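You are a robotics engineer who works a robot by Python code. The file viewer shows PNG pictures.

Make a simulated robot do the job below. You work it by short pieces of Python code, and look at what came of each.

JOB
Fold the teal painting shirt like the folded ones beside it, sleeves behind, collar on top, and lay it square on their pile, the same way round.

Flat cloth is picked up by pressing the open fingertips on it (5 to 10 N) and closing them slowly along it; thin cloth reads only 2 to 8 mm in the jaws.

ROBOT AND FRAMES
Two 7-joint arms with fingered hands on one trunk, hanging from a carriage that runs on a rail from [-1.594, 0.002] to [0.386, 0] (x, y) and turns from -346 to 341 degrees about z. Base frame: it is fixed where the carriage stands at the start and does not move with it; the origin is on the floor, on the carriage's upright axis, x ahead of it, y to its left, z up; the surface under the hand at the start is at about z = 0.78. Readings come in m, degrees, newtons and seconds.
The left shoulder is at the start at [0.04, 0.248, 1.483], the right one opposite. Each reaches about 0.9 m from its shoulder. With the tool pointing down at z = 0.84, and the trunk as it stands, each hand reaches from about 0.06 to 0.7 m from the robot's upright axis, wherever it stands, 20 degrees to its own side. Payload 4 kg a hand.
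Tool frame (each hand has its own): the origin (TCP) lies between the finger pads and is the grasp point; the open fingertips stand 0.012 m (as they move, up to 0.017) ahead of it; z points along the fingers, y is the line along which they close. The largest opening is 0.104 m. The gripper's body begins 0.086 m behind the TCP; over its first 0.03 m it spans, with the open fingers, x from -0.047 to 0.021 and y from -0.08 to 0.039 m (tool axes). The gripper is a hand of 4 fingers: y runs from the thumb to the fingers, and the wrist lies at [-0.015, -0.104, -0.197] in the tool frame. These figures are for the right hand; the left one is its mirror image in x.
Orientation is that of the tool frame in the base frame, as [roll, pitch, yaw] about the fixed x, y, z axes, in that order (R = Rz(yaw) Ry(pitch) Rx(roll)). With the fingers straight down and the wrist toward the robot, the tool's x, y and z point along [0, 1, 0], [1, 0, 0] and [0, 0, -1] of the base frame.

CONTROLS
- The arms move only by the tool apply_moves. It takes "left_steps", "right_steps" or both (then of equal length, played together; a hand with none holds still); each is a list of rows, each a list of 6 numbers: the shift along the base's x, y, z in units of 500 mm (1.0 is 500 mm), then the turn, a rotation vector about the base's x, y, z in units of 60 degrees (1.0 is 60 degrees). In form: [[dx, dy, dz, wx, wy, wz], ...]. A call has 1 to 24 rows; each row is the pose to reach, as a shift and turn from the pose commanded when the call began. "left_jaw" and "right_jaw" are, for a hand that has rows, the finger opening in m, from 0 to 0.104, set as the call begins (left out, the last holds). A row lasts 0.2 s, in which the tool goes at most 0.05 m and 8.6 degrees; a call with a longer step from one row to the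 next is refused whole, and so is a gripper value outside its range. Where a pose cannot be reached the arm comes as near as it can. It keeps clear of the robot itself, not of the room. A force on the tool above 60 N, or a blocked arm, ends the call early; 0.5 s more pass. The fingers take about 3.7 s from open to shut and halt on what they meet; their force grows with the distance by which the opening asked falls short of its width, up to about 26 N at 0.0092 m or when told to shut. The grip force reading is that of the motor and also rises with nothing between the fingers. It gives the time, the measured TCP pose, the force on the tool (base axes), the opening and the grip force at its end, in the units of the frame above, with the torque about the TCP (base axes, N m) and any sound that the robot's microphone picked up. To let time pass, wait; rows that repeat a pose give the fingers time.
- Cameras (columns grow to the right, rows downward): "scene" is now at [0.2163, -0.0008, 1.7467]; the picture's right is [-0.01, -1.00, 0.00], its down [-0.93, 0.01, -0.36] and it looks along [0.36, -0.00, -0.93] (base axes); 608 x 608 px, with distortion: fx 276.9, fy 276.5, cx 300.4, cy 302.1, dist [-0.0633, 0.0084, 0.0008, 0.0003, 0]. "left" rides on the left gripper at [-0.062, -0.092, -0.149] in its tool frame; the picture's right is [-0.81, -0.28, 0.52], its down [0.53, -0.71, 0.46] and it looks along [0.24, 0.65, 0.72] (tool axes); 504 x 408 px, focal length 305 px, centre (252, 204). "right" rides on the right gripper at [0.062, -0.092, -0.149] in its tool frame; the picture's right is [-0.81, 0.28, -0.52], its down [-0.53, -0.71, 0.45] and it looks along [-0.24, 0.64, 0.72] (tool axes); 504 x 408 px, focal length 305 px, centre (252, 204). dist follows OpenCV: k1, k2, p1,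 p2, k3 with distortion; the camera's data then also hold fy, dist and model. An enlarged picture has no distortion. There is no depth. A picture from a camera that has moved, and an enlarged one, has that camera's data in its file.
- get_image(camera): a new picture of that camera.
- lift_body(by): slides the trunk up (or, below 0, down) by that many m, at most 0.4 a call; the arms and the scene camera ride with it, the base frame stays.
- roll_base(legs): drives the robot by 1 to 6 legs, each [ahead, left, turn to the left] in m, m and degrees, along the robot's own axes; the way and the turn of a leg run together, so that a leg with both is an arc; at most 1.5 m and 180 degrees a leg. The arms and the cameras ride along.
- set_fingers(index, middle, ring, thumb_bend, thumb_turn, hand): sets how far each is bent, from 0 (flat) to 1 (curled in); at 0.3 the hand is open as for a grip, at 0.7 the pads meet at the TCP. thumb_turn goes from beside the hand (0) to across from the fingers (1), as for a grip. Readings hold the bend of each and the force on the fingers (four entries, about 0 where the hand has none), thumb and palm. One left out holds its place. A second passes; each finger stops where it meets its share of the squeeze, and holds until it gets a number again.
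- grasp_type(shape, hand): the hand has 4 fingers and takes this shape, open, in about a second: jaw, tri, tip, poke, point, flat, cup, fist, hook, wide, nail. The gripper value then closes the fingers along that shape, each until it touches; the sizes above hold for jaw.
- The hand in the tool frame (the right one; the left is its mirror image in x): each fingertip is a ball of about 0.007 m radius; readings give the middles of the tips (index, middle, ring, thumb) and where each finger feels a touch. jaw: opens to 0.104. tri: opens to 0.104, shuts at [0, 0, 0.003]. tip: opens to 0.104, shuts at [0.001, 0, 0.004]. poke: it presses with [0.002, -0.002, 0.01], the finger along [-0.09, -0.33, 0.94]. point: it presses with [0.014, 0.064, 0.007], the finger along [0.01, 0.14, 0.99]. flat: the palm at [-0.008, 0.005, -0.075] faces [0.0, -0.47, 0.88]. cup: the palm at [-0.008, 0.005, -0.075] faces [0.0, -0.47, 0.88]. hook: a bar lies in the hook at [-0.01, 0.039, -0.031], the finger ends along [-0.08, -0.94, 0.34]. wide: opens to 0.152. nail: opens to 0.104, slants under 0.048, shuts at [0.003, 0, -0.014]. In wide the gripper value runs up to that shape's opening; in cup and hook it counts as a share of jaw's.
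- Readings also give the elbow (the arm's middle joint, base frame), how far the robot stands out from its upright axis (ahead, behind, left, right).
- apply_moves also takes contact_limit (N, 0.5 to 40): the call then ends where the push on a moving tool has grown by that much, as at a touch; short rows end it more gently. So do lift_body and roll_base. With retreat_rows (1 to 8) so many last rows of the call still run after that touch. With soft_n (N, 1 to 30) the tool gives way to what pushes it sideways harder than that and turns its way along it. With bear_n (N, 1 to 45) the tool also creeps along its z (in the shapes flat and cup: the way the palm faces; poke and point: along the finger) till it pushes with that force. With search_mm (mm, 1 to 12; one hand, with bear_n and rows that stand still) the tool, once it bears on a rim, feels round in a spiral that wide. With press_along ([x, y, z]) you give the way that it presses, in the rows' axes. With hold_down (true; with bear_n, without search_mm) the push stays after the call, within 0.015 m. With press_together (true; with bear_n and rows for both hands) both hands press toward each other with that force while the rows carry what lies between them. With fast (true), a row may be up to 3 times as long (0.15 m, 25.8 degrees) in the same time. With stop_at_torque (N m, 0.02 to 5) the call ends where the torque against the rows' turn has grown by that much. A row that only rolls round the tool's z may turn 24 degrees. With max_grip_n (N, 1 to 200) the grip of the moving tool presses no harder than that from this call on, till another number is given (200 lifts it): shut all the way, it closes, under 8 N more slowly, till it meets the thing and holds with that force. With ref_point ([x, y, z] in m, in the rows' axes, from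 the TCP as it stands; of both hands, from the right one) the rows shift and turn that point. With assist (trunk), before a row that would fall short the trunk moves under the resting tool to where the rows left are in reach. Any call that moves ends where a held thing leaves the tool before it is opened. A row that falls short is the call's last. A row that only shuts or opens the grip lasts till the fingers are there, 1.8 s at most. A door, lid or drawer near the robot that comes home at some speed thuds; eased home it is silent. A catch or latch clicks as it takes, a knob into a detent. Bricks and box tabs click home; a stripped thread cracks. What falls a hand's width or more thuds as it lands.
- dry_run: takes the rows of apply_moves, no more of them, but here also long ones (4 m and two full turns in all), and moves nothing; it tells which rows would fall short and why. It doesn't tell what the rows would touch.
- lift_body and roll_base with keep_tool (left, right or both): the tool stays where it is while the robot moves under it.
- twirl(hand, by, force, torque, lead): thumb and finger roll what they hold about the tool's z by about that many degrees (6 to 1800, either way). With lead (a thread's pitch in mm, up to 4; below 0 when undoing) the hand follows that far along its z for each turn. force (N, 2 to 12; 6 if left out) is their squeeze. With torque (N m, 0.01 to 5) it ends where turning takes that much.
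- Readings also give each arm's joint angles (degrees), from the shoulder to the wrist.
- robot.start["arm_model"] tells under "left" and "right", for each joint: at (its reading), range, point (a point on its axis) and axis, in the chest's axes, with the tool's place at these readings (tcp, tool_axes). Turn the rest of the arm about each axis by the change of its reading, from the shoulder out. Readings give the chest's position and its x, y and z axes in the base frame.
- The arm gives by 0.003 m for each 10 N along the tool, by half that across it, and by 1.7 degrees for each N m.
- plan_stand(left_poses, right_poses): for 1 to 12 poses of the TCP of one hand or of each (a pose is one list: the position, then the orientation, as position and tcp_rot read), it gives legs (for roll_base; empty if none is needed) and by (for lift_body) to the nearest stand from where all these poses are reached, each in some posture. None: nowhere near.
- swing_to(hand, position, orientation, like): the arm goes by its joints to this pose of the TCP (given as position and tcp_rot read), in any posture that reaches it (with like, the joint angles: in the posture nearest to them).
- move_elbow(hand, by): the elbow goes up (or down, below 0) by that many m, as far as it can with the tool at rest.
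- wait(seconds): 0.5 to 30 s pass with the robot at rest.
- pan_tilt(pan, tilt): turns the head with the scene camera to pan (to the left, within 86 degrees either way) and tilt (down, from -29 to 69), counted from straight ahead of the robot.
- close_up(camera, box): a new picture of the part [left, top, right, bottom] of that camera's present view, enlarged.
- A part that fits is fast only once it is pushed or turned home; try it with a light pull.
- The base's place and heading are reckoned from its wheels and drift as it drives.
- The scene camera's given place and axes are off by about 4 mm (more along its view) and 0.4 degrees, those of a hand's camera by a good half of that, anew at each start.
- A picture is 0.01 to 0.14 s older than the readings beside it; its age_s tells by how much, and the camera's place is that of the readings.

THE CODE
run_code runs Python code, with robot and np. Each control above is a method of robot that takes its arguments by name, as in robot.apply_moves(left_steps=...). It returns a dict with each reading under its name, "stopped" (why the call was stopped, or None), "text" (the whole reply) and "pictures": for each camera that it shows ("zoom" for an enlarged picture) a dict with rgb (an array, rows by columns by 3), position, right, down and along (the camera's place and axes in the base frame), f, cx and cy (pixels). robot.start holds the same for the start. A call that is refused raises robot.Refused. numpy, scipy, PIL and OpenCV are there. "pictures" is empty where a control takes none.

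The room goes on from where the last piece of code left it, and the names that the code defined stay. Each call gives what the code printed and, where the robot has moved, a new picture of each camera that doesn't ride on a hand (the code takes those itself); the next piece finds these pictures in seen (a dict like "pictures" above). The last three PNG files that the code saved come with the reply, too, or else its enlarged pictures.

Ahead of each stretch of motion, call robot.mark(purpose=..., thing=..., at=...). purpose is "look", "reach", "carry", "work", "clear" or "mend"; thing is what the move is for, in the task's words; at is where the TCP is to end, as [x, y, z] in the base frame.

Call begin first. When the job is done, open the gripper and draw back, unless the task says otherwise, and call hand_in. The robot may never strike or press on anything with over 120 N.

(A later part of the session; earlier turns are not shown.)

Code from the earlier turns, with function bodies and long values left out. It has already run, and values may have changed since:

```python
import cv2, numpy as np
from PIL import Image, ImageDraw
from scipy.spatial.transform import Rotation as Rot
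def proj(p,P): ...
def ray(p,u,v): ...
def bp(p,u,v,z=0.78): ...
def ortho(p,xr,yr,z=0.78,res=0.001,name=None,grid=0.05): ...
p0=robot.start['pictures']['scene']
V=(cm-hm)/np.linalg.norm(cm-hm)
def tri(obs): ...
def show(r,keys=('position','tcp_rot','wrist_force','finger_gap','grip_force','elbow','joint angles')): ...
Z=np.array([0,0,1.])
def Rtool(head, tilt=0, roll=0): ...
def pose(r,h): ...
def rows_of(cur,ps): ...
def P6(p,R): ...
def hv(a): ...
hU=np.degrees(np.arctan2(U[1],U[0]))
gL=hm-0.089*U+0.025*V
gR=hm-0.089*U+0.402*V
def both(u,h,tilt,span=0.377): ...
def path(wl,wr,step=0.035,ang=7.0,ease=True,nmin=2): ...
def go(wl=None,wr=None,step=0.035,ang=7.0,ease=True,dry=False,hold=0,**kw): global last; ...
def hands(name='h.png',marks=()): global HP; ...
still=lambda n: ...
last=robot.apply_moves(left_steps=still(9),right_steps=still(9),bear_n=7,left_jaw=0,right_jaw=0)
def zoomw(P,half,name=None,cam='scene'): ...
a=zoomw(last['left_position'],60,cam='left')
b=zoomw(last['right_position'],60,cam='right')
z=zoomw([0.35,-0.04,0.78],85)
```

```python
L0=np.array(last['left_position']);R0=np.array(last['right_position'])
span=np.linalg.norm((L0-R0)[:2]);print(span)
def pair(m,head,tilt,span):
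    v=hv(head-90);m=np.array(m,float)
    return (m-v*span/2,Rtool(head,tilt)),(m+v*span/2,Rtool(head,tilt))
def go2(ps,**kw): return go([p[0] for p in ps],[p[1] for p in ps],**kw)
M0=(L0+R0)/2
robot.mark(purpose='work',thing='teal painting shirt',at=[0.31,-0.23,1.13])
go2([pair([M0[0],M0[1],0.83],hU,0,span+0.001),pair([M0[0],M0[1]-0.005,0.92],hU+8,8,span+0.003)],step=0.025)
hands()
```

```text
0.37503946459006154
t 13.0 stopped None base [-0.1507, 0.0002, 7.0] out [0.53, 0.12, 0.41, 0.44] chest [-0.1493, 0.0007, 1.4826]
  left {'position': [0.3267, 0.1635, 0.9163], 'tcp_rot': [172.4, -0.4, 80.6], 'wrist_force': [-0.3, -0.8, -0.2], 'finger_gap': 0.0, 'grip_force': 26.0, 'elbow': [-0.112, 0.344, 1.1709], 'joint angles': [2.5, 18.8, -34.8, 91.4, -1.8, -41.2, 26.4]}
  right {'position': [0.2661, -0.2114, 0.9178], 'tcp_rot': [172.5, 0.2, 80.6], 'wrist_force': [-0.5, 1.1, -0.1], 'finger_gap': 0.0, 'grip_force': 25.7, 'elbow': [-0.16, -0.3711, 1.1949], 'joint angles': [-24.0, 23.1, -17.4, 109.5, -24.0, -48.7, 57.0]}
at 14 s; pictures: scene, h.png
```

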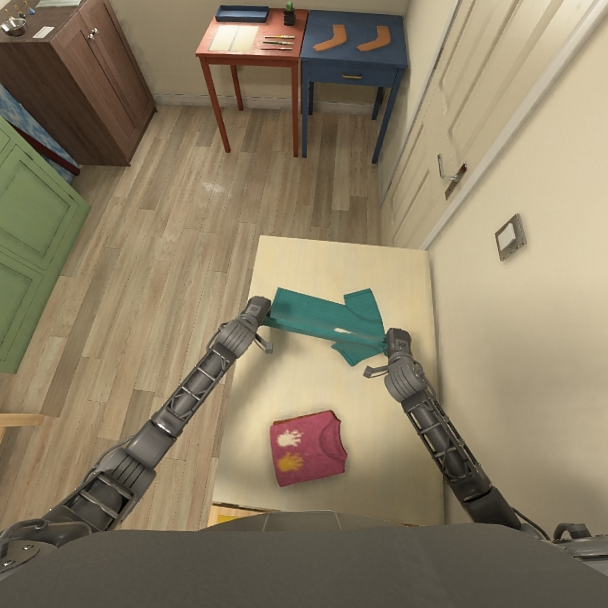

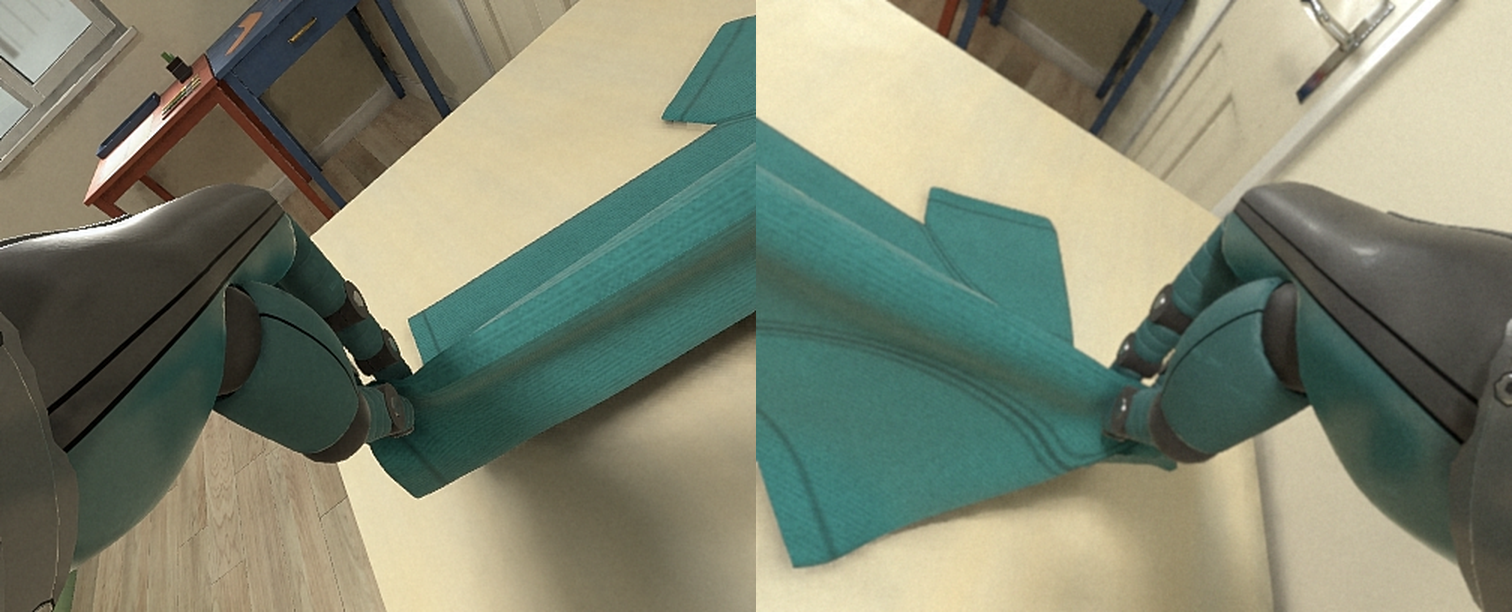

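```python
p2=robot.get_image(camera='scene')['pictures']['scene']
A=Image.fromarray(p0['rgb']).crop((460,230,530,300)).resize((560,560),Image.LANCZOS)
B=Image.fromarray(p2['rgb']).crop((475,200,545,270)).resize((560,560),Image.LANCZOS)
Image.fromarray(np.hstack([A,B])).save('a.png')
z=robot.close_up(camera='scene',box=[350,130,470,270])['pictures']['zoom'];z5=z;Image.fromarray(z['rgb']).save('b.png')
z6=zoomw([0.3,-0.03,0.86],80,'c.png')
```

```text
at 14 s; pictures: a.png, b.png, c.png
```

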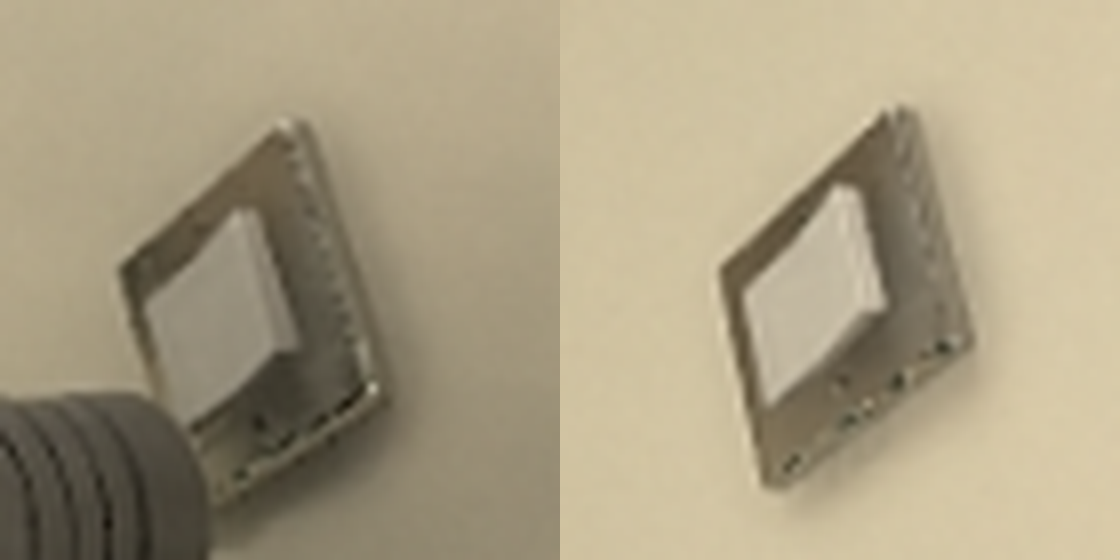

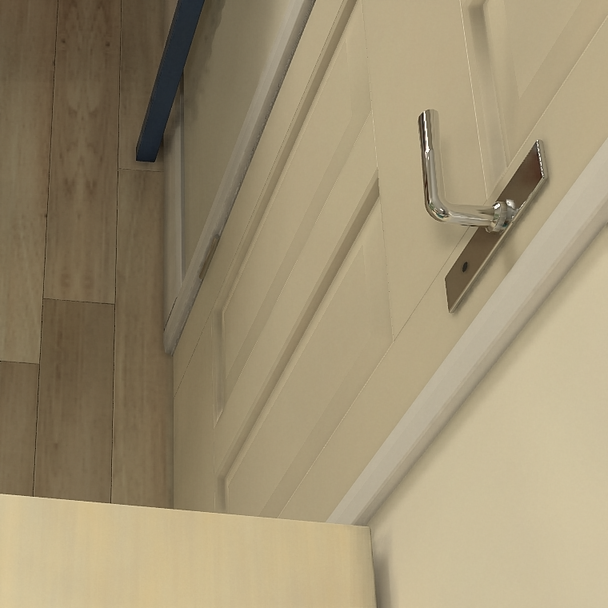

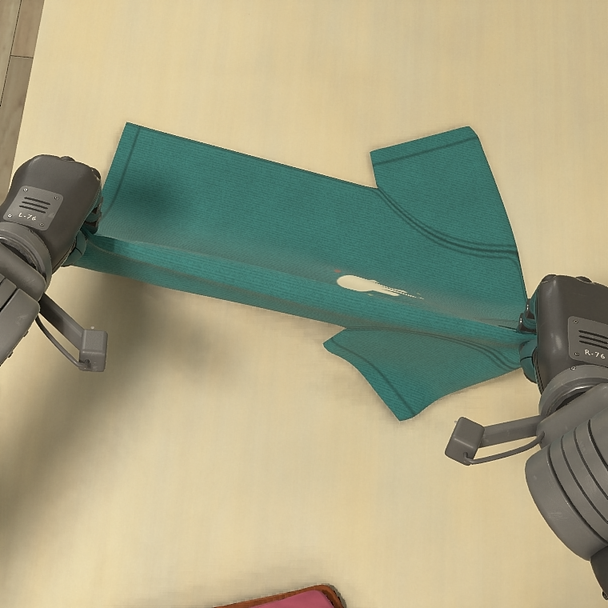

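```python
for a,b in [((118,270),(718,270)),((303,117),(912,105)),((393,400),(975,345)),((243,208),(842,184))]:
    print(tri([(p0,460+a[0]/8-.5,230+a[1]/8-.5),(p2,475+(b[0]-560)/8-.5,200+b[1]/8-.5)]).round(3))
for uv in [(174,480),(174,400),(165,330),(165,200)]:print(bp(z5,*uv,z=0).round(3))
print(bp(z5,370,527,0.78))
AM=robot.start['arm_model']
def fk(h,q):
    m=AM[h];R=np.eye(3);t=np.zeros(3);pts=[]
    for i in range(7):
        p=np.array(m['point'][i]);a=np.array(m['axis'][i]);a=a/np.linalg.norm(a)
        pts.append(R@p+t)
        Ri=Rot.from_rotvec(a*np.radians(q[i]-m['at'][i])).as_matrix()
        t=t+R@(p-Ri@p);R=R@Ri
    return R@np.array(m['tcp'])+t,R@np.array(m['tool_axes']).T,np.array(pts)
def chest(r): return np.array(r['chest position']),np.array(r['chest axes']).T
cp,cR=chest(last)
t,Rm,pts=fk('right',last['right_joint angles']);print(cp+cR@t,last['right_position'],(cp+pts@cR.T).round(3))
from scipy.optimize import least_squares
def ik(h,q0,p,R,ch,w=0.02):
    cp,cR=ch;pl=cR.T@(p-cp);Rl=cR.T@R.as_matrix();rg=np.array(AM[h]['range'])
    def f(q):
        t,Rm,_=fk(h,q)
        return np.r_[(t-pl)*10,Rot.from_matrix(Rm@Rl.T).as_rotvec()*3,np.radians(q-q0)*w]
    s=least_squares(f,np.clip(q0,rg[:,0]+1,rg[:,1]-1),bounds=(rg[:,0],rg[:,1]))
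    t,Rm,pts=fk(h,s.x);return s.x,np.linalg.norm(t-pl),cp+pts@cR.T
def predict(h,ws,q=None,ch=None,start=None):
    q=np.array(last[h+'_joint angles'] if q is None else q,float);ch=ch or chest(last)
    ps=path([start or pose(last,h)]+ws,None,ease=False)[0]
    for p,R in ps:
        q,e,pts=ik(h,q,p,R,ch);print(p.round(3),'elbow',pts[3].round(3),'wr',pts[6].round(3),q.round(0),round(e,4))
    return q
predict('right',[both(-0.11,0.35,35)[1],both(0.10,0.15,30)[1],both(-0.065,0.02,30)[1]])
```

```text
[ 0.545 -0.438  1.154]
[ 0.549 -0.447  1.235]
[ 0.457 -0.439  1.244]
[ 0.527 -0.429  1.223]
[ 1.311 -0.452  0.   ]
[ 1.489 -0.452 -0.   ]
[ 1.652 -0.434  0.   ]
[ 1.984 -0.433  0.   ]
[ 0.72057412 -0.4314213   0.78      ]
[ 0.2664229  -0.2118327   0.91786495] [0.2661, -0.2114, 0.9178] [[-0.088 -0.17   1.483]
 [-0.079 -0.241  1.483]
 [-0.111 -0.283  1.401]
 [-0.16  -0.371  1.195]
 [-0.066 -0.323  1.144]
 [ 0.136 -0.205  1.1  ]
 [ 0.174 -0.211  1.061]]
[ 0.267 -0.219  0.973] elbow [-0.171 -0.403  1.215] wr [ 0.165 -0.226  1.108] [-28.  29. -15. 119. -21. -48.  55.] 0.0
[ 0.271 -0.224  1.022] elbow [-0.176 -0.432  1.237] wr [ 0.159 -0.241  1.149] [-32.  34. -11. 127. -18. -46.  55.] 0.0
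[ 0.276 -0.228  1.064] elbow [-0.177 -0.457  1.259] wr [ 0.157 -0.254  1.182] [-36.  39.  -7. 132. -16. -42.  54.] 0.0
[ 0.283 -0.231  1.096] elbow [-0.177 -0.475  1.278] wr [ 0.157 -0.267  1.205] [-39.  43.  -3. 135. -15. -37.  55.] 0.0
[ 0.29  -0.232  1.118] elbow [-0.177 -0.487  1.292] wr [ 0.16  -0.279  1.217] [-41.  46.   1. 136. -14. -30.  55.] 0.0
[ 0.299 -0.233  1.129] elbow [-0.178 -0.49   1.297] wr [ 0.166 -0.29   1.217] [-43.  46.   4. 134. -15. -22.  55.] 0.0
[ 0.31  -0.232  1.128] elbow [-0.168 -0.492  1.294] wr [ 0.177 -0.292  1.213] [-40.  47.   3. 132. -15. -20.  55.] 0.0
[ 0.331 -0.226  1.116] elbow [-0.144 -0.49   1.282] wr [ 0.198 -0.286  1.203] [-33.  48.  -2. 128. -14. -21.  54.] 0.0
[ 0.359 -0.217  1.096] elbow [-0.115 -0.481  1.265] wr [ 0.227 -0.277  1.185] [-24.  47.  -9. 122. -13. -21.  53.] 0.0
[ 0.391 -0.206  1.071] elbow [-0.084 -0.464  1.245] wr [ 0.26  -0.266  1.161] [-15.  44. -16. 114. -12. -21.  51.] 0.0
[ 0.424 -0.195  1.041] elbow [-0.054 -0.442  1.227] wr [ 0.294 -0.254  1.133] [ -6.  40. -21. 104. -11. -19.  49.] 0.0
[ 0.455 -0.183  1.01 ] elbow [-0.026 -0.416  1.213] wr [ 0.326 -0.243  1.103] [  1.  36. -25.  94. -12. -16.  48.] 0.0
[ 0.48  -0.174  0.979] elbow [-0.002 -0.389  1.203] wr [ 0.352 -0.233  1.074] [  6.  31. -28.  84. -13. -12.  47.] 0.0
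[ 0.496 -0.168  0.951] elbow [ 0.015 -0.364  1.196] wr [ 0.369 -0.226  1.047] [ 10.  27. -28.  74. -14.  -8.  46.] 0.0
[ 0.501 -0.166  0.926] elbow [ 0.023 -0.345  1.191] wr [ 0.374 -0.224  1.024] [ 12.  23. -27.  67. -16.  -4.  45.] 0.0
[ 0.495 -0.168  0.905] elbow [ 0.019 -0.331  1.185] wr [ 0.368 -0.226  1.002] [ 11.  20. -24.  63. -18.  -0.  43.] 0.0
[ 0.479 -0.173  0.883] elbow [ 0.009 -0.321  1.179] wr [ 0.353 -0.232  0.98 ] [  9.  18. -21.  60. -19.   3.  41.] 0.0
[ 0.456 -0.181  0.862] elbow [-0.008 -0.315  1.173] wr [ 0.329 -0.239  0.959] [  6.  16. -17.  59. -20.   7.  38.] 0.0
[ 0.425 -0.191  0.841] elbow [-0.03  -0.312  1.168] wr [ 0.299 -0.25   0.938] [  2.  15. -14.  59. -21.  11.  35.] 0.0
[ 0.388 -0.204  0.82 ] elbow [-0.055 -0.312  1.165] wr [ 0.261 -0.262  0.917] [ -3.  14. -10.  59. -21.  15.  32.] 0.0
[ 0.345 -0.218  0.8  ] elbow [-0.082 -0.312  1.164] wr [ 0.218 -0.277  0.897] [ -8.  13.  -7.  59. -21.  19.  30.] 0.0
at 14 s; pictures: none, as the robot has not moved
```

```python
def predict(h,ws,q=None,ch=None,start=None,every=3,quiet=False):
    q=np.array(last[h+'_joint angles'] if q is None else q,float);ch=ch or chest(last)
    ps=path([start or pose(last,h)]+ws,None,ease=False)[0];ym=1;em=0
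    for i,(p,R) in enumerate(ps):
        q,e,pts=ik(h,q,p,R,ch);ym=min(ym,pts[3][1]);em=max(em,e)
        if not quiet and (i%every==every-1 or i==len(ps)-1):print(p.round(3),'elbow',pts[3].round(3),'wr',pts[6].round(3),q.round(0),round(e,4))
    return q,round(ym,3),round(em,4)
print('check');predict('right',[pose(last,'right')],q=[-17.3,12.6,-18.5,84.7,-31.4,-42,67],start=(R0,Rtool(hU)),every=9)
def swivel(h,q,p,R,ch,ey):
    cp,cR=ch;pl=cR.T@(p-cp);Rl=cR.T@R.as_matrix();rg=np.array(AM[h]['range'])
    def f(q):
        t,Rm,pts=fk(h,q)
        return np.r_[(t-pl)*10,Rot.from_matrix(Rm@Rl.T).as_rotvec()*3,((cp+cR@pts[3])[1]-ey)*2]
    s=least_squares(f,np.clip(q,rg[:,0]+1,rg[:,1]-1),bounds=(rg[:,0],rg[:,1]));return s.x,(cp+cR@fk(h,s.x)[2][3])
for ey in (-0.33,-0.29,-0.25,-0.21):
    q,e=swivel('right',np.array(last['right_joint angles']),*pose(last,'right'),chest(last),ey)
    print('ey',ey,q.round(0),e.round(3))
    print(predict('right',[both(-0.11,0.35,35)[1],both(0.10,0.15,30)[1],both(-0.065,0.02,30)[1]],q=q,every=6))
```

```text
check
[ 0.266 -0.211  0.918] elbow [-0.159 -0.372  1.195] wr [ 0.174 -0.211  1.061] [-24.  24. -18. 110. -24. -49.  57.] 0.0
ey -0.33 [-26.  15. -11. 110. -23. -45.  47.] [-0.182 -0.33   1.186]
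[ 0.299 -0.233  1.129] elbow [-0.192 -0.472  1.282] wr [ 0.166 -0.29   1.217] [-42.  41.   5. 134.  -6. -21.  43.] 0.0
[ 0.455 -0.183  1.01 ] elbow [-0.034 -0.404  1.204] wr [ 0.326 -0.243  1.103] [ -1.  33. -22.  94.  -4. -15.  37.] 0.0
[ 0.456 -0.181  0.862] elbow [-0.006 -0.32   1.175] wr [ 0.329 -0.239  0.959] [  6.  17. -19.  59. -10.   7.  29.] 0.0
[ 0.345 -0.218  0.8  ] elbow [-0.079 -0.323  1.167] wr [ 0.218 -0.277  0.897] [ -7.  16. -12.  59. -10.  19.  23.] 0.0
(array([ -7.18820382,  15.56447162, -11.5362611 ,  59.0013209 ,
       -10.17825687,  18.80740442,  23.07700887]), np.float64(-0.476), np.float64(0.0))
ey -0.29 [-28.   7.  -6. 110. -22. -42.  37.] [-0.196 -0.29   1.182]
[ 0.299 -0.233  1.129] elbow [-0.202 -0.455  1.27 ] wr [ 0.166 -0.29   1.217] [-41.  37.   6. 134.   2. -21.  32.] 0.0
[ 0.455 -0.183  1.01 ] elbow [-0.041 -0.393  1.197] wr [ 0.326 -0.243  1.103] [ -2.  30. -19.  94.   3. -15.  26.] 0.0
[ 0.456 -0.181  0.862] elbow [-0.004 -0.324  1.177] wr [ 0.329 -0.239  0.959] [  7.  18. -21.  59.   0.   7.  21.] 0.0
[ 0.345 -0.218  0.8  ] elbow [-0.075 -0.332  1.17 ] wr [ 0.218 -0.277  0.897] [ -7.  18. -15.  59.  -0.  19.  17.] 0.0
(array([ -6.64520391,  17.73218411, -15.44195802,  59.00146194,
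        -0.25924038,  18.61923316,  16.66234443]), np.float64(-0.461), np.float64(0.0))
ey -0.25 [-28.  -1.  -1. 110. -20. -40.  27.] [-0.204 -0.25   1.182]
[ 0.299 -0.233  1.129] elbow [-0.211 -0.437  1.258] wr [ 0.166 -0.29   1.217] [-41.  33.   7. 134.  10. -21.  21.] 0.0
[ 0.455 -0.183  1.01 ] elbow [-0.048 -0.38   1.19 ] wr [ 0.326 -0.243  1.103] [ -3.  27. -16.  94.  11. -16.  16.] 0.0
[ 0.456 -0.181  0.862] elbow [-0.002 -0.328  1.178] wr [ 0.329 -0.239  0.959] [  7.  19. -23.  59.  10.   7.  13.] 0.0
[ 0.345 -0.218  0.8  ] elbow [-0.07  -0.341  1.173] wr [ 0.218 -0.277  0.897] [ -6.  20. -20.  59.  10.  19.  10.] 0.0
(array([ -5.91609236,  19.92142866, -19.53870375,  59.00147208,
         9.95934206,  18.79939427,  10.05206355]), np.float64(-0.445), np.float64(0.0))
ey -0.21 [-28.  -9.   4. 110. -17. -38.  16.] [-0.206 -0.21   1.184]
[ 0.299 -0.233  1.129] elbow [-0.219 -0.416  1.246] wr [ 0.166 -0.29   1.217] [-40.  28.   8. 134.  18. -23.   9.] 0.0
[ 0.455 -0.183  1.01 ] elbow [-0.054 -0.365  1.182] wr [ 0.326 -0.243  1.103] [ -4.  24. -12.  94.  19. -16.   4.] 0.0
[ 0.456 -0.181  0.862] elbow [ 1.00e-03 -3.33e-01  1.18e+00] wr [ 0.329 -0.239  0.959] [  8.  20. -25.  59.  21.   7.   4.] 0.0
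[ 0.345 -0.218  0.8  ] elbow [-0.064 -0.351  1.176] wr [ 0.218 -0.277  0.897] [ -5.  22. -24.  59.  21.  19.   3.] 0.0
(array([ -4.88409443,  22.31610007, -24.25268887,  59.00130862,
        21.06058207,  19.44014852,   3.01287744]), np.float64(-0.425), np.float64(0.0))
at 14 s; pictures: none, as the robot has not moved
```

```python
def mkch(x,head,z=1.4826): return np.array([x,0,z]),Rot.from_euler('z',head,degrees=True).as_matrix()
def base_sim(qs,ch0,x,head,z,poses,n=8):
    x0=ch0[0][0];h0=np.degrees(np.arctan2(ch0[1][1,0],ch0[1][0,0]));z0=ch0[0][2];qs=dict(qs);ym=1
    for s in np.linspace(0,1,n+1)[1:]:
        ch=mkch(x0+(x-x0)*s,h0+(head-h0)*s,z0+(z-z0)*s)
        for h in qs:
            qs[h],e,pts=ik(h,qs[h],*poses[h],ch);ym=min(ym,pts[3][1])
    return qs,ch,ym
def seq1(Cx,Cy,hS,t1=30,t2=25):
    u=hv(hS);v=hv(hS-90);c=np.array([Cx,Cy,0.78])-0.0115*v
    return [pair(c-0.11*u+0.345*Z,hS,t1,0.378),pair(c+0.10*u+0.15*Z,hS,t2,0.378),pair(c-0.065*u+0.02*Z,hS,t2,0.378)]
q0={h:np.array(last[h+'_joint angles']) for h in ('left','right')};ps={h:pose(last,h) for h in q0}
for (x,hd,z) in [(-0.149,7,1.4826),(-0.149,25,1.4826),(-0.22,22,1.4826),(-0.22,7,1.4826),(-0.149,7,1.55),(-0.2,35,1.4826)]:
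  for ey in (None,-0.25):
    qs=dict(q0)
    if ey:qs['right']=swivel('right',qs['right'],*ps['right'],chest(last),ey)[0]
    qs,ch,ym=base_sim(qs,chest(last),x,hd,z,ps)
    for (Cx,Cy,hS) in [(0.35,0.0,0),(0.35,0.0,-10),(0.33,0.0,10)]:
        s=seq1(Cx,Cy,hS)
        a=predict('right',[k[1] for k in s],q=qs['right'],ch=ch,quiet=True);b=predict('left',[k[0] for k in s],q=qs['left'],ch=ch,quiet=True)
        print((x,hd,z),ey,round(ym,3),(Cx,Cy,hS),'R',a[1:],'L err',b[2])
```

```text
(-0.149, 7, 1.4826) None -0.371 (0.35, 0.0, 0) R (np.float64(-0.407), np.float64(0.0)) L err 0.0
(-0.149, 7, 1.4826) None -0.371 (0.35, 0.0, -10) R (np.float64(-0.373), np.float64(0.0)) L err 0.0
(-0.149, 7, 1.4826) None -0.371 (0.33, 0.0, 10) R (np.float64(-0.454), np.float64(0.0)) L err 0.0
(-0.149, 7, 1.4826) -0.25 -0.25 (0.35, 0.0, 0) R (np.float64(-0.274), np.float64(0.0)) L err 0.0
(-0.149, 7, 1.4826) -0.25 -0.25 (0.35, 0.0, -10) R (np.float64(-0.238), np.float64(0.0004)) L err 0.0
(-0.149, 7, 1.4826) -0.25 -0.25 (0.33, 0.0, 10) R (np.float64(-0.355), np.float64(0.0)) L err 0.0
(-0.149, 25, 1.4826) None -0.393 (0.35, 0.0, 0) R (np.float64(-0.471), np.float64(0.019)) L err 0.0
(-0.149, 25, 1.4826) None -0.393 (0.35, 0.0, -10) R (np.float64(-0.418), np.float64(0.0159)) L err 0.0165
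(-0.149, 25, 1.4826) None -0.393 (0.33, 0.0, 10) R (np.float64(-0.446), np.float64(0.0149)) L err 0.0
(-0.149, 25, 1.4826) -0.25 -0.264 (0.35, 0.0, 0) R (np.float64(-0.348), np.float64(0.019)) L err 0.0
(-0.149, 25, 1.4826) -0.25 -0.264 (0.35, 0.0, -10) R (np.float64(-0.305), np.float64(0.0159)) L err 0.0165
(-0.149, 25, 1.4826) -0.25 -0.264 (0.33, 0.0, 10) R (np.float64(-0.381), np.float64(0.0149)) L err 0.0
(-0.22, 22, 1.4826) None -0.386 (0.35, 0.0, 0) R (np.float64(-0.422), np.float64(0.0)) L err 0.0232
(-0.22, 22, 1.4826) None -0.386 (0.35, 0.0, -10) R (np.float64(-0.391), np.float64(0.0)) L err 0.0517
(-0.22, 22, 1.4826) None -0.386 (0.33, 0.0, 10) R (np.float64(-0.456), np.float64(0.0)) L err 0.0001
(-0.22, 22, 1.4826) -0.25 -0.268 (0.35, 0.0, 0) R (np.float64(-0.291), np.float64(0.0)) L err 0.0232
(-0.22, 22, 1.4826) -0.25 -0.268 (0.35, 0.0, -10) R (np.float64(-0.259), np.float64(0.0001)) L err 0.0517
(-0.22, 22, 1.4826) -0.25 -0.268 (0.33, 0.0, 10) R (np.float64(-0.366), np.float64(0.0)) L err 0.0001
(-0.22, 7, 1.4826) None -0.37 (0.35, 0.0, 0) R (np.float64(-0.402), np.float64(0.0)) L err 0.0
(-0.22, 7, 1.4826) None -0.37 (0.35, 0.0, -10) R (np.float64(-0.365), np.float64(0.0)) L err 0.0202
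(-0.22, 7, 1.4826) None -0.37 (0.33, 0.0, 10) R (np.float64(-0.449), np.float64(0.0)) L err 0.0
(-0.22, 7, 1.4826) -0.25 -0.251 (0.35, 0.0, 0) R (np.float64(-0.277), np.float64(0.0)) L err 0.0
(-0.22, 7, 1.4826) -0.25 -0.251 (0.35, 0.0, -10) R (np.float64(-0.241), np.float64(0.0003)) L err 0.0202
(-0.22, 7, 1.4826) -0.25 -0.251 (0.33, 0.0, 10) R (np.float64(-0.351), np.float64(0.0)) L err 0.0
(-0.149, 7, 1.55) None -0.368 (0.35, 0.0, 0) R (np.float64(-0.383), np.float64(0.0)) L err 0.0
(-0.149, 7, 1.55) None -0.368 (0.35, 0.0, -10) R (np.float64(-0.35), np.float64(0.0)) L err 0.0061
(-0.149, 7, 1.55) None -0.368 (0.33, 0.0, 10) R (np.float64(-0.429), np.float64(0.0)) L err 0.0
(-0.149, 7, 1.55) -0.25 -0.249 (0.35, 0.0, 0) R (np.float64(-0.257), np.float64(0.0)) L err 0.0
(-0.149, 7, 1.55) -0.25 -0.249 (0.35, 0.0, -10) R (np.float64(-0.225), np.float64(0.0)) L err 0.0061
(-0.149, 7, 1.55) -0.25 -0.249 (0.33, 0.0, 10) R (np.float64(-0.346), np.float64(0.0)) L err 0.0
(-0.2, 35, 1.4826) None -0.393 (0.35, 0.0, 0) R (np.float64(-0.418), np.float64(0.0158)) L err 0.0483
(-0.2, 35, 1.4826) None -0.393 (0.35, 0.0, -10) R (np.float64(-0.426), np.float64(0.0188)) L err 0.0773
(-0.2, 35, 1.4826) None -0.393 (0.33, 0.0, 10) R (np.float64(-0.432), np.float64(0.0064)) L err 0.0068
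(-0.2, 35, 1.4826) -0.25 -0.274 (0.35, 0.0, 0) R (np.float64(-0.333), np.float64(0.0158)) L err 0.0483
(-0.2, 35, 1.4826) -0.25 -0.274 (0.35, 0.0, -10) R (np.float64(-0.3), np.float64(0.0188)) L err 0.0773
(-0.2, 35, 1.4826) -0.25 -0.274 (0.33, 0.0, 10) R (np.float64(-0.361), np.float64(0.0064)) L err 0.0068
at 14 s; pictures: none, as the robot has not moved
```

```python
last=robot.move_elbow(hand='right',by=-0.013);show(last)
s=seq1(0.35,-0.005,0)
print(predict('right',[k[1] for k in s],every=4))
```

```text
t 14.5 stopped None base [-0.1507, 0.0002, 7.0] out [0.53, 0.14, 0.42, 0.4] chest [-0.1492, 0.0006, 1.4824]
  left {'position': [0.3267, 0.1635, 0.9167], 'tcp_rot': [172.5, -0.4, 80.5], 'wrist_force': [-0.1, -1.0, -0.1], 'finger_gap': 0.0, 'grip_force': 25.7, 'elbow': [-0.112, 0.344, 1.1709], 'joint angles': [2.5, 18.9, -34.8, 91.5, -1.6, -41.3, 26.4]}
  right {'position': [0.2664, -0.2121, 0.9177], 'tcp_rot': [172.4, 0.2, 80.6], 'wrist_force': [0.4, 1.0, 0.1], 'finger_gap': 0.0, 'grip_force': 25.9, 'elbow': [-0.1809, -0.3341, 1.187], 'joint angles': [-26.2, 15.3, -11.6, 109.5, -23.5, -45.6, 47.8]}
[ 0.241 -0.188  1.093] elbow [-0.241 -0.36   1.226] wr [ 0.117 -0.196  1.209] [-40.  19. -12. 140. -31. -49.  45.] 0.0
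[ 0.263 -0.182  1.11 ] elbow [-0.235 -0.364  1.224] wr [ 0.126 -0.198  1.21 ] [-39.  20. -11. 139. -34. -41.  47.] 0.0
[ 0.398 -0.182  1.006] elbow [-0.107 -0.336  1.172] wr [ 0.265 -0.198  1.111] [-13.  17. -14. 106. -27. -34.  47.] 0.0
[ 0.443 -0.182  0.903] elbow [-0.056 -0.282  1.16 ] wr [ 0.313 -0.198  1.012] [ -2.   9. -10.  78. -37. -19.  52.] 0.0
[ 0.33  -0.182  0.82 ] elbow [-0.13  -0.181  1.166] wr [ 0.201 -0.198  0.929] [-13. -13.  14.  74. -57.   5.  44.] 0.0
[ 0.285 -0.182  0.8  ] elbow [-0.149 -0.16   1.175] wr [ 0.156 -0.198  0.909] [-16. -18.  21.  73. -56.  13.  37.] 0.0
(array([-16.17529652, -17.86771659,  20.54323986,  73.00923196,
       -55.86144985,  12.99894118,  37.34359665]), np.float64(-0.364), np.float64(0.0))
at 15 s; pictures: scene
```

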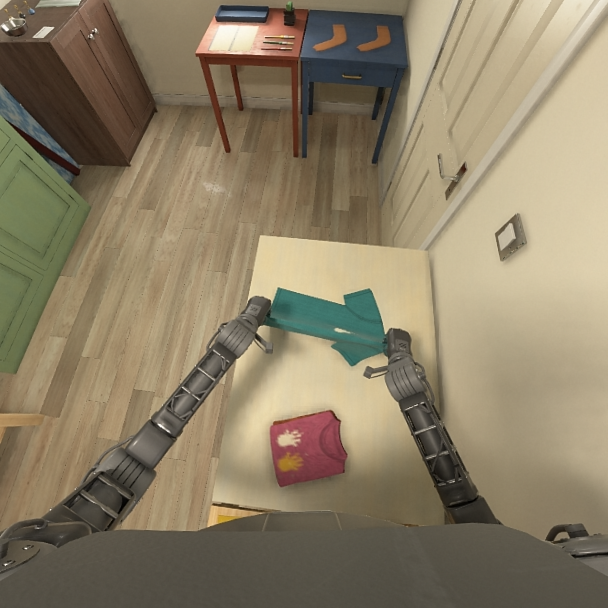

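```python
for a in [(0.38,0.0,-4),(0.38,0.0,0),(0.37,0.0,-6)]:
    s=seq1(*a,t1=28,t2=25)
    print(a,predict('right',[k[1] for k in s],quiet=True)[1:],predict('left',[k[0] for k in s],quiet=True))
hS=-4;C=np.array([0.38,0.0,0.78]);U2=hv(hS);V2=hv(hS-90)
s=seq1(0.38,0.0,hS,28,25)
print(robot.dry_run(left_steps=rows_of(pose(last,'left'),[k[0] for k in s]),right_steps=rows_of(pose(last,'right'),[k[1] for k in s]))['text'])
def hold1(u,h,tilt,span=0.379): return pair(C-0.0115*V2+u*U2+h*Z,hS,tilt,span)
robot.mark(purpose='work',thing='teal painting shirt',at=[float(x) for x in hold1(-0.11,0.35,28)[1][0]])
go2([hold1(-0.095,0.25,19),hold1(-0.11,0.35,28)],step=0.028)
hands();z=zoomw([0.28,0,0.95],95,'c.png')
```

```text
(0.38, 0.0, -4) (np.float64(-0.342), np.float64(0.0)) (array([ -2.47468971,  -2.63051881,  -5.64363115,  57.99532786,
       -30.42288072,   6.8568743 ,  25.14079188]), np.float64(0.236), np.float64(0.0))
(0.38, 0.0, 0) (np.float64(-0.366), np.float64(0.0)) (array([ -5.47929279, -10.13314841,   4.04779223,  60.63036996,
       -45.3248821 ,   8.32211809,  30.75705448]), np.float64(0.197), np.float64(0.0))
(0.37, 0.0, -6) (np.float64(-0.336), np.float64(0.0)) (array([ -2.36514373,   0.86141127, -10.16340851,  58.42595752,
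       -23.91837818,   6.60480289,  22.83401336]), np.float64(0.253), np.float64(0.0))
every row is in reach
left fingertips at the last pose, as now bent (base frame): [[0.336, 0.198, 0.797], [0.334, 0.217, 0.798], [0.332, 0.231, 0.799], [0.323, 0.205, 0.793]]
right fingertips at the last pose, as now bent (base frame): [[0.308, -0.167, 0.797], [0.305, -0.185, 0.798], [0.3, -0.199, 0.799], [0.295, -0.172, 0.793]]
t 18.5 stopped None base [-0.1507, 0.0002, 7.0] out [0.48, 0.2, 0.47, 0.39] chest [-0.1493, 0.0007, 1.4822]
  left {'position': [0.2852, 0.2082, 1.1301], 'tcp_rot': [151.8, -0.1, 85.9], 'wrist_force': [0.1, -0.5, -0.3], 'finger_gap': 0.0, 'grip_force': 26.2, 'elbow': [-0.2101, 0.391, 1.1961], 'joint angles': [-16.2, 28.8, -21.1, 132.0, -11.2, -45.6, 33.5]}
  right {'position': [0.2575, -0.1695, 1.1301], 'tcp_rot': [151.7, -0.1, 86.1], 'wrist_force': [0.3, 1.3, 0.4], 'finger_gap': 0.0, 'grip_force': 26.6, 'elbow': [-0.2389, -0.3351, 1.214], 'joint angles': [-37.8, 14.5, -14.7, 141.5, -38.1, -47.6, 44.2]}
at 19 s; pictures: scene, h.png, c.png
```

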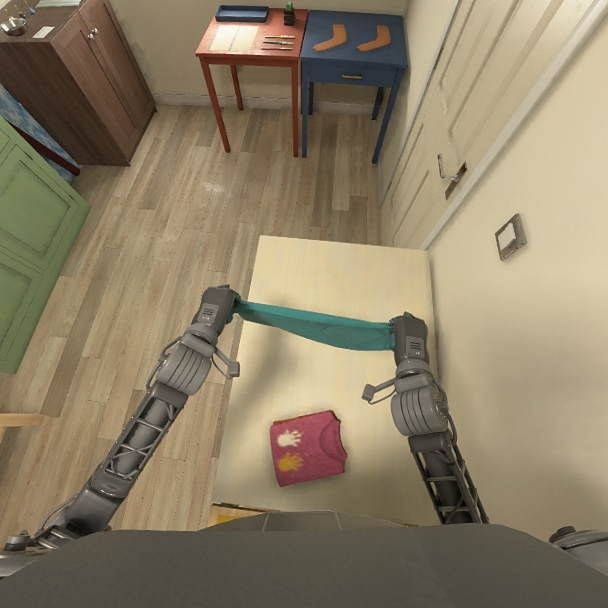

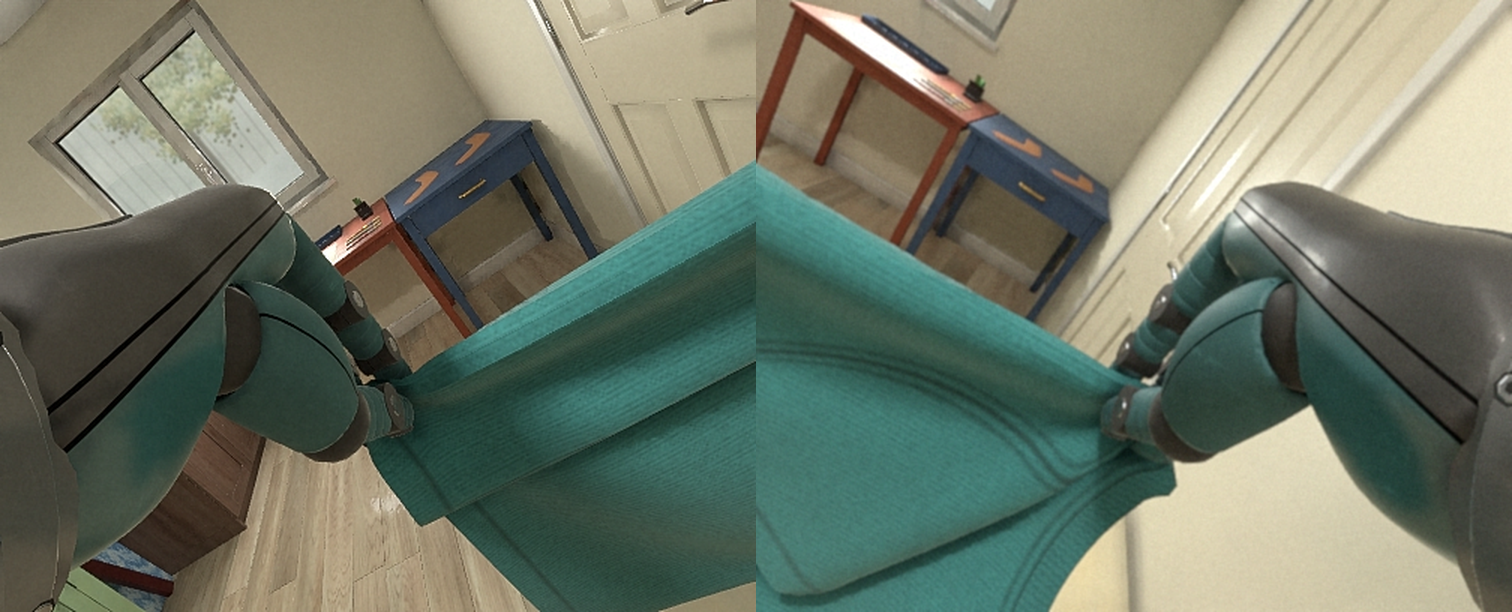

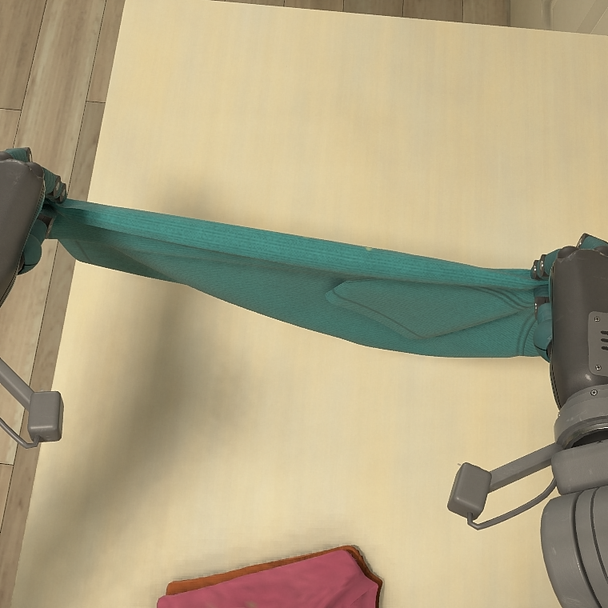

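```python
OUT=np.array([(0.1665,0),(0.1675,0.262),(0.205,0.247),(0.26,0.3415),(0.1425,0.408),(0.055,0.45),(0,0.4365),(-0.055,0.45),(-0.089,0.427)])
Lp=np.array(last['left_position']);Rp=np.array(last['right_position']);vv=(Rp-Lp)/np.linalg.norm(Rp-Lp)
P=np.array([Lp+(v-0.025)*vv-(u+0.089-0.025)*Z for u,v in OUT])
def overlay(p,polys,name,sc=1):
    I=Image.fromarray(p['rgb']);I=I.resize((I.width*sc,I.height*sc),Image.LANCZOS);D=ImageDraw.Draw(I)
    for P in polys:
        uv=(proj(p,np.array(P))+0.5)*sc;D.line([tuple(x) for x in uv],fill=(255,0,0))
    I.save(name)
z=zoomw([0.26,-0.06,0.88],55);overlay(z,[P],'c.png',2);print(P.round(3))
overlay(HP['left'],[P[:5]],'a.png',2);overlay(HP['right'],[P[1:]],'b.png',2)
```

```text
[[ 0.287  0.233  0.9  ]
 [ 0.268 -0.028  0.899]
 [ 0.269 -0.013  0.861]
 [ 0.262 -0.107  0.806]
 [ 0.257 -0.174  0.924]
 [ 0.254 -0.216  1.011]
 [ 0.255 -0.202  1.066]
 [ 0.254 -0.216  1.121]
 [ 0.256 -0.193  1.155]]
at 19 s; pictures: c.png, a.png, b.png
```

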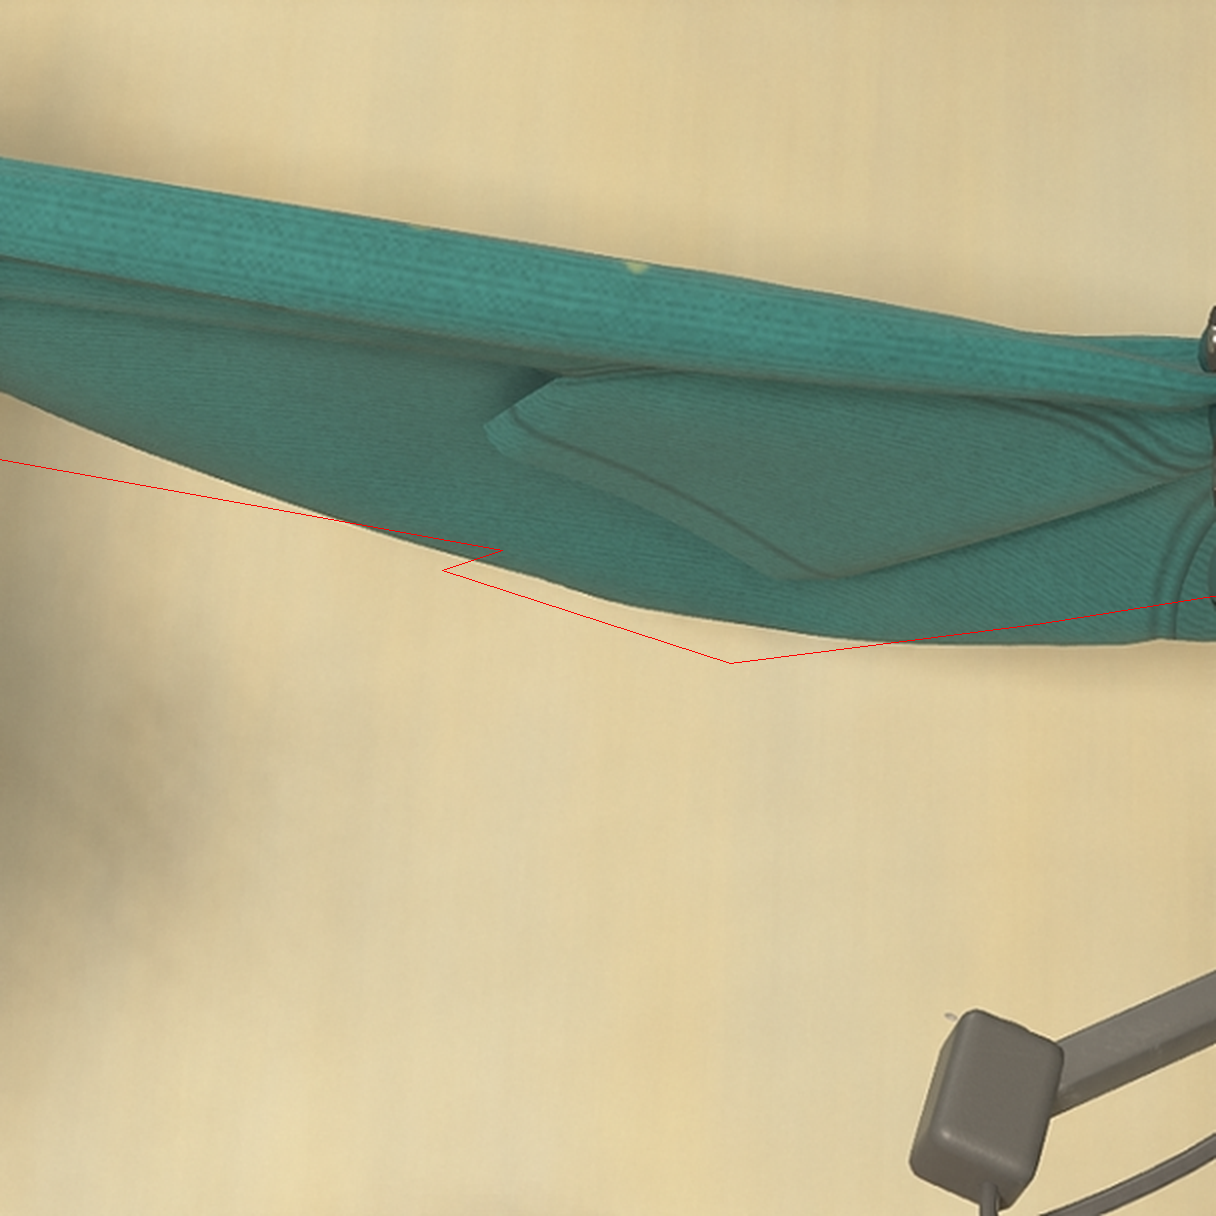

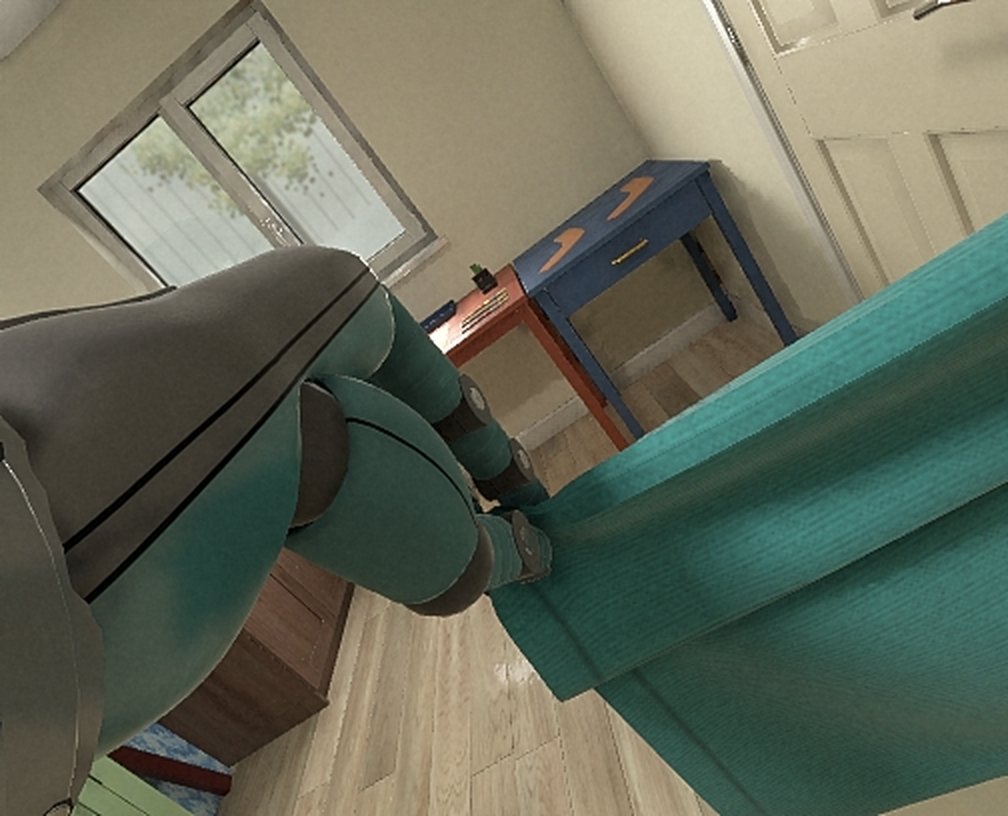

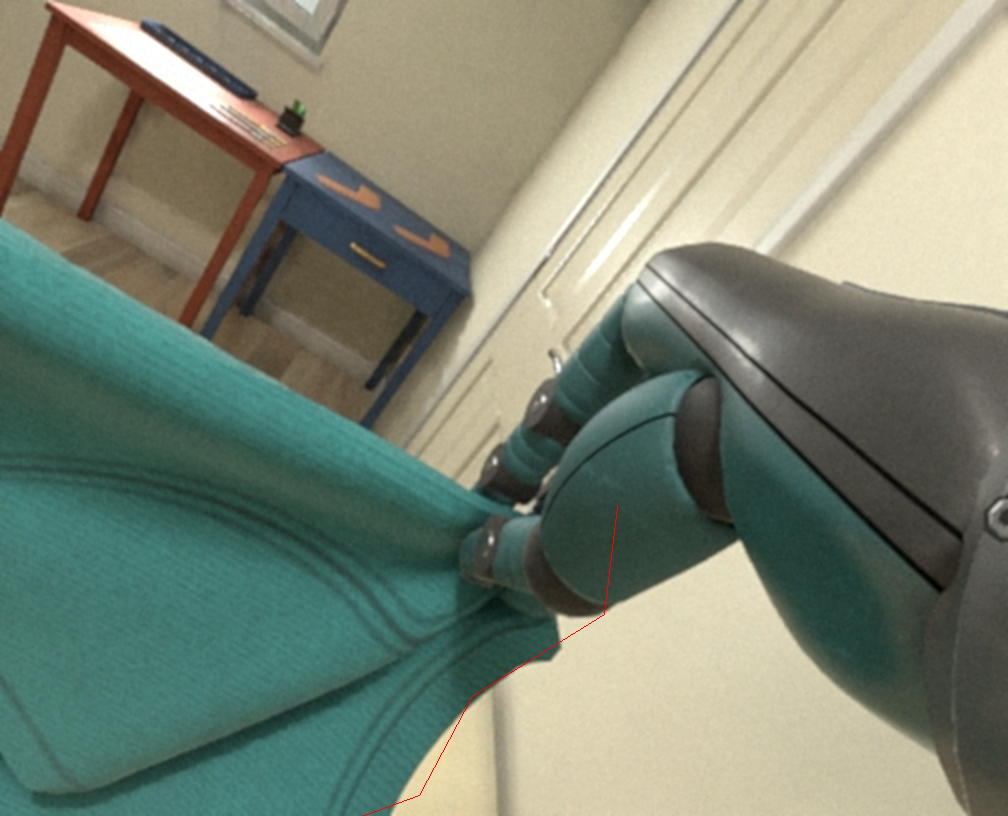

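```python
go2([hold1(-0.05,0.31,28),hold1(0.025,0.245,28)],step=0.025)
hands();z=zoomw([0.36,0,0.85],80,'c.png')
```

```text
t 21.3 stopped None base [-0.1507, 0.0002, 7.0] out [0.62, 0.09, 0.4, 0.38] chest [-0.1492, 0.0002, 1.4829]
  left {'position': [0.4194, 0.1979, 1.0246], 'tcp_rot': [151.8, 0.4, 86.0], 'wrist_force': [0.3, -0.5, -0.1], 'finger_gap': 0.0, 'grip_force': 26.8, 'elbow': [-0.0982, 0.34, 1.172], 'joint angles': [4.6, 17.2, -27.0, 94.8, -12.4, -30.1, 33.6]}
  right {'position': [0.3924, -0.1794, 1.0242], 'tcp_rot': [152.2, 0.1, 86.3], 'wrist_force': [0.1, 1.4, 0.4], 'finger_gap': 0.0, 'grip_force': 26.0, 'elbow': [-0.12, -0.3129, 1.1681], 'joint angles': [-14.2, 12.9, -12.3, 109.0, -32.3, -37.4, 46.9]}
at 23 s; pictures: scene, h.png, c.png
```

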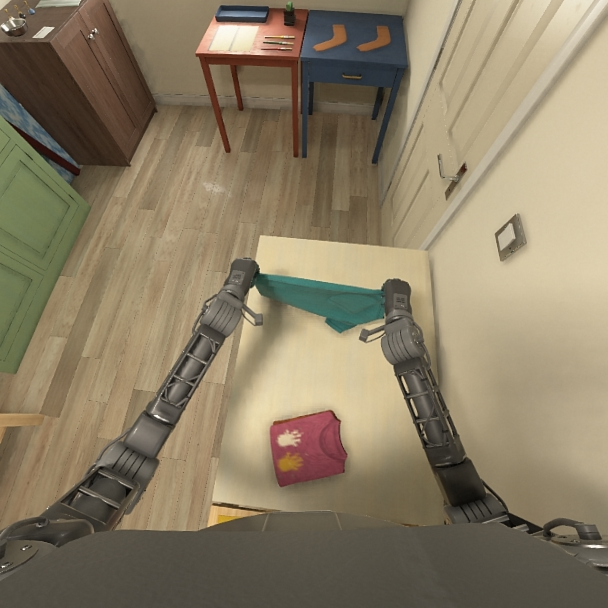

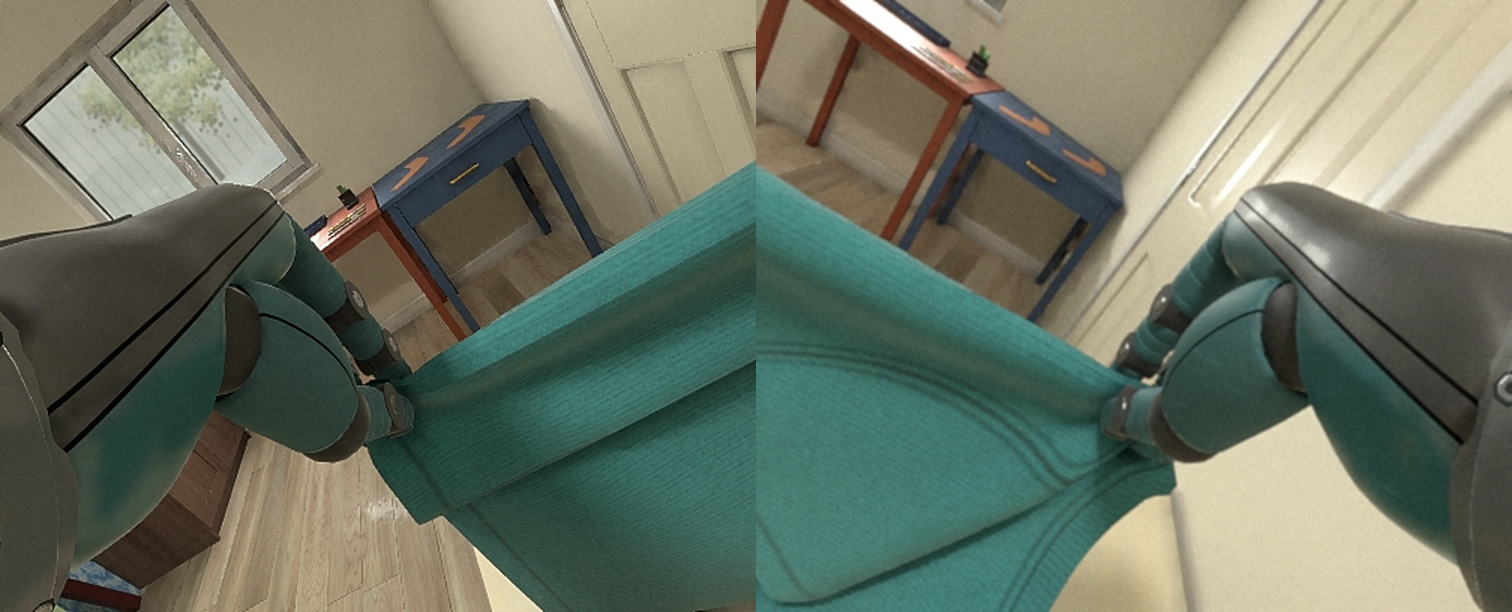

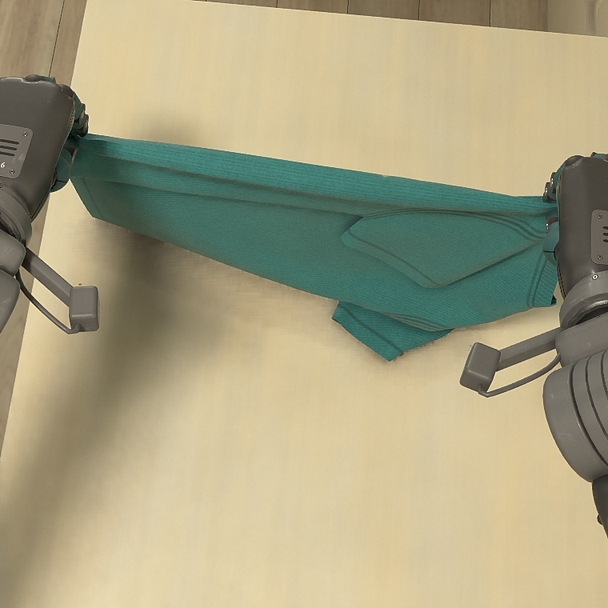

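```python
def uv2(P): d=np.array(P)-C;return np.array([d@U2,d@V2+0.225]).round(4)
print('tip',uv2(bp(z,390,361,0.783)),'cuff low',uv2(bp(z,332,318,0.783)))
for h in (0.783,0.80,0.82):print('hem corner',h,uv2(bp(z,94,217,h)))
print(uv2(last['left_position']),uv2(last['right_position']))
zz=zoomw([0.37,-0.09,0.80],35,'a.png')
zz2=zoomw([0.41,0.17,0.88],40,'b.png')
```

```text
tip [-0.0401  0.3164] cuff low [-0.0075  0.2557]
hem corner 0.783 [0.055  0.0044]
hem corner 0.8 [0.0485 0.0082]
hem corner 0.82 [0.0408 0.0127]
[0.0255 0.0248] [0.0249 0.4031]
at 23 s; pictures: a.png, b.png
```

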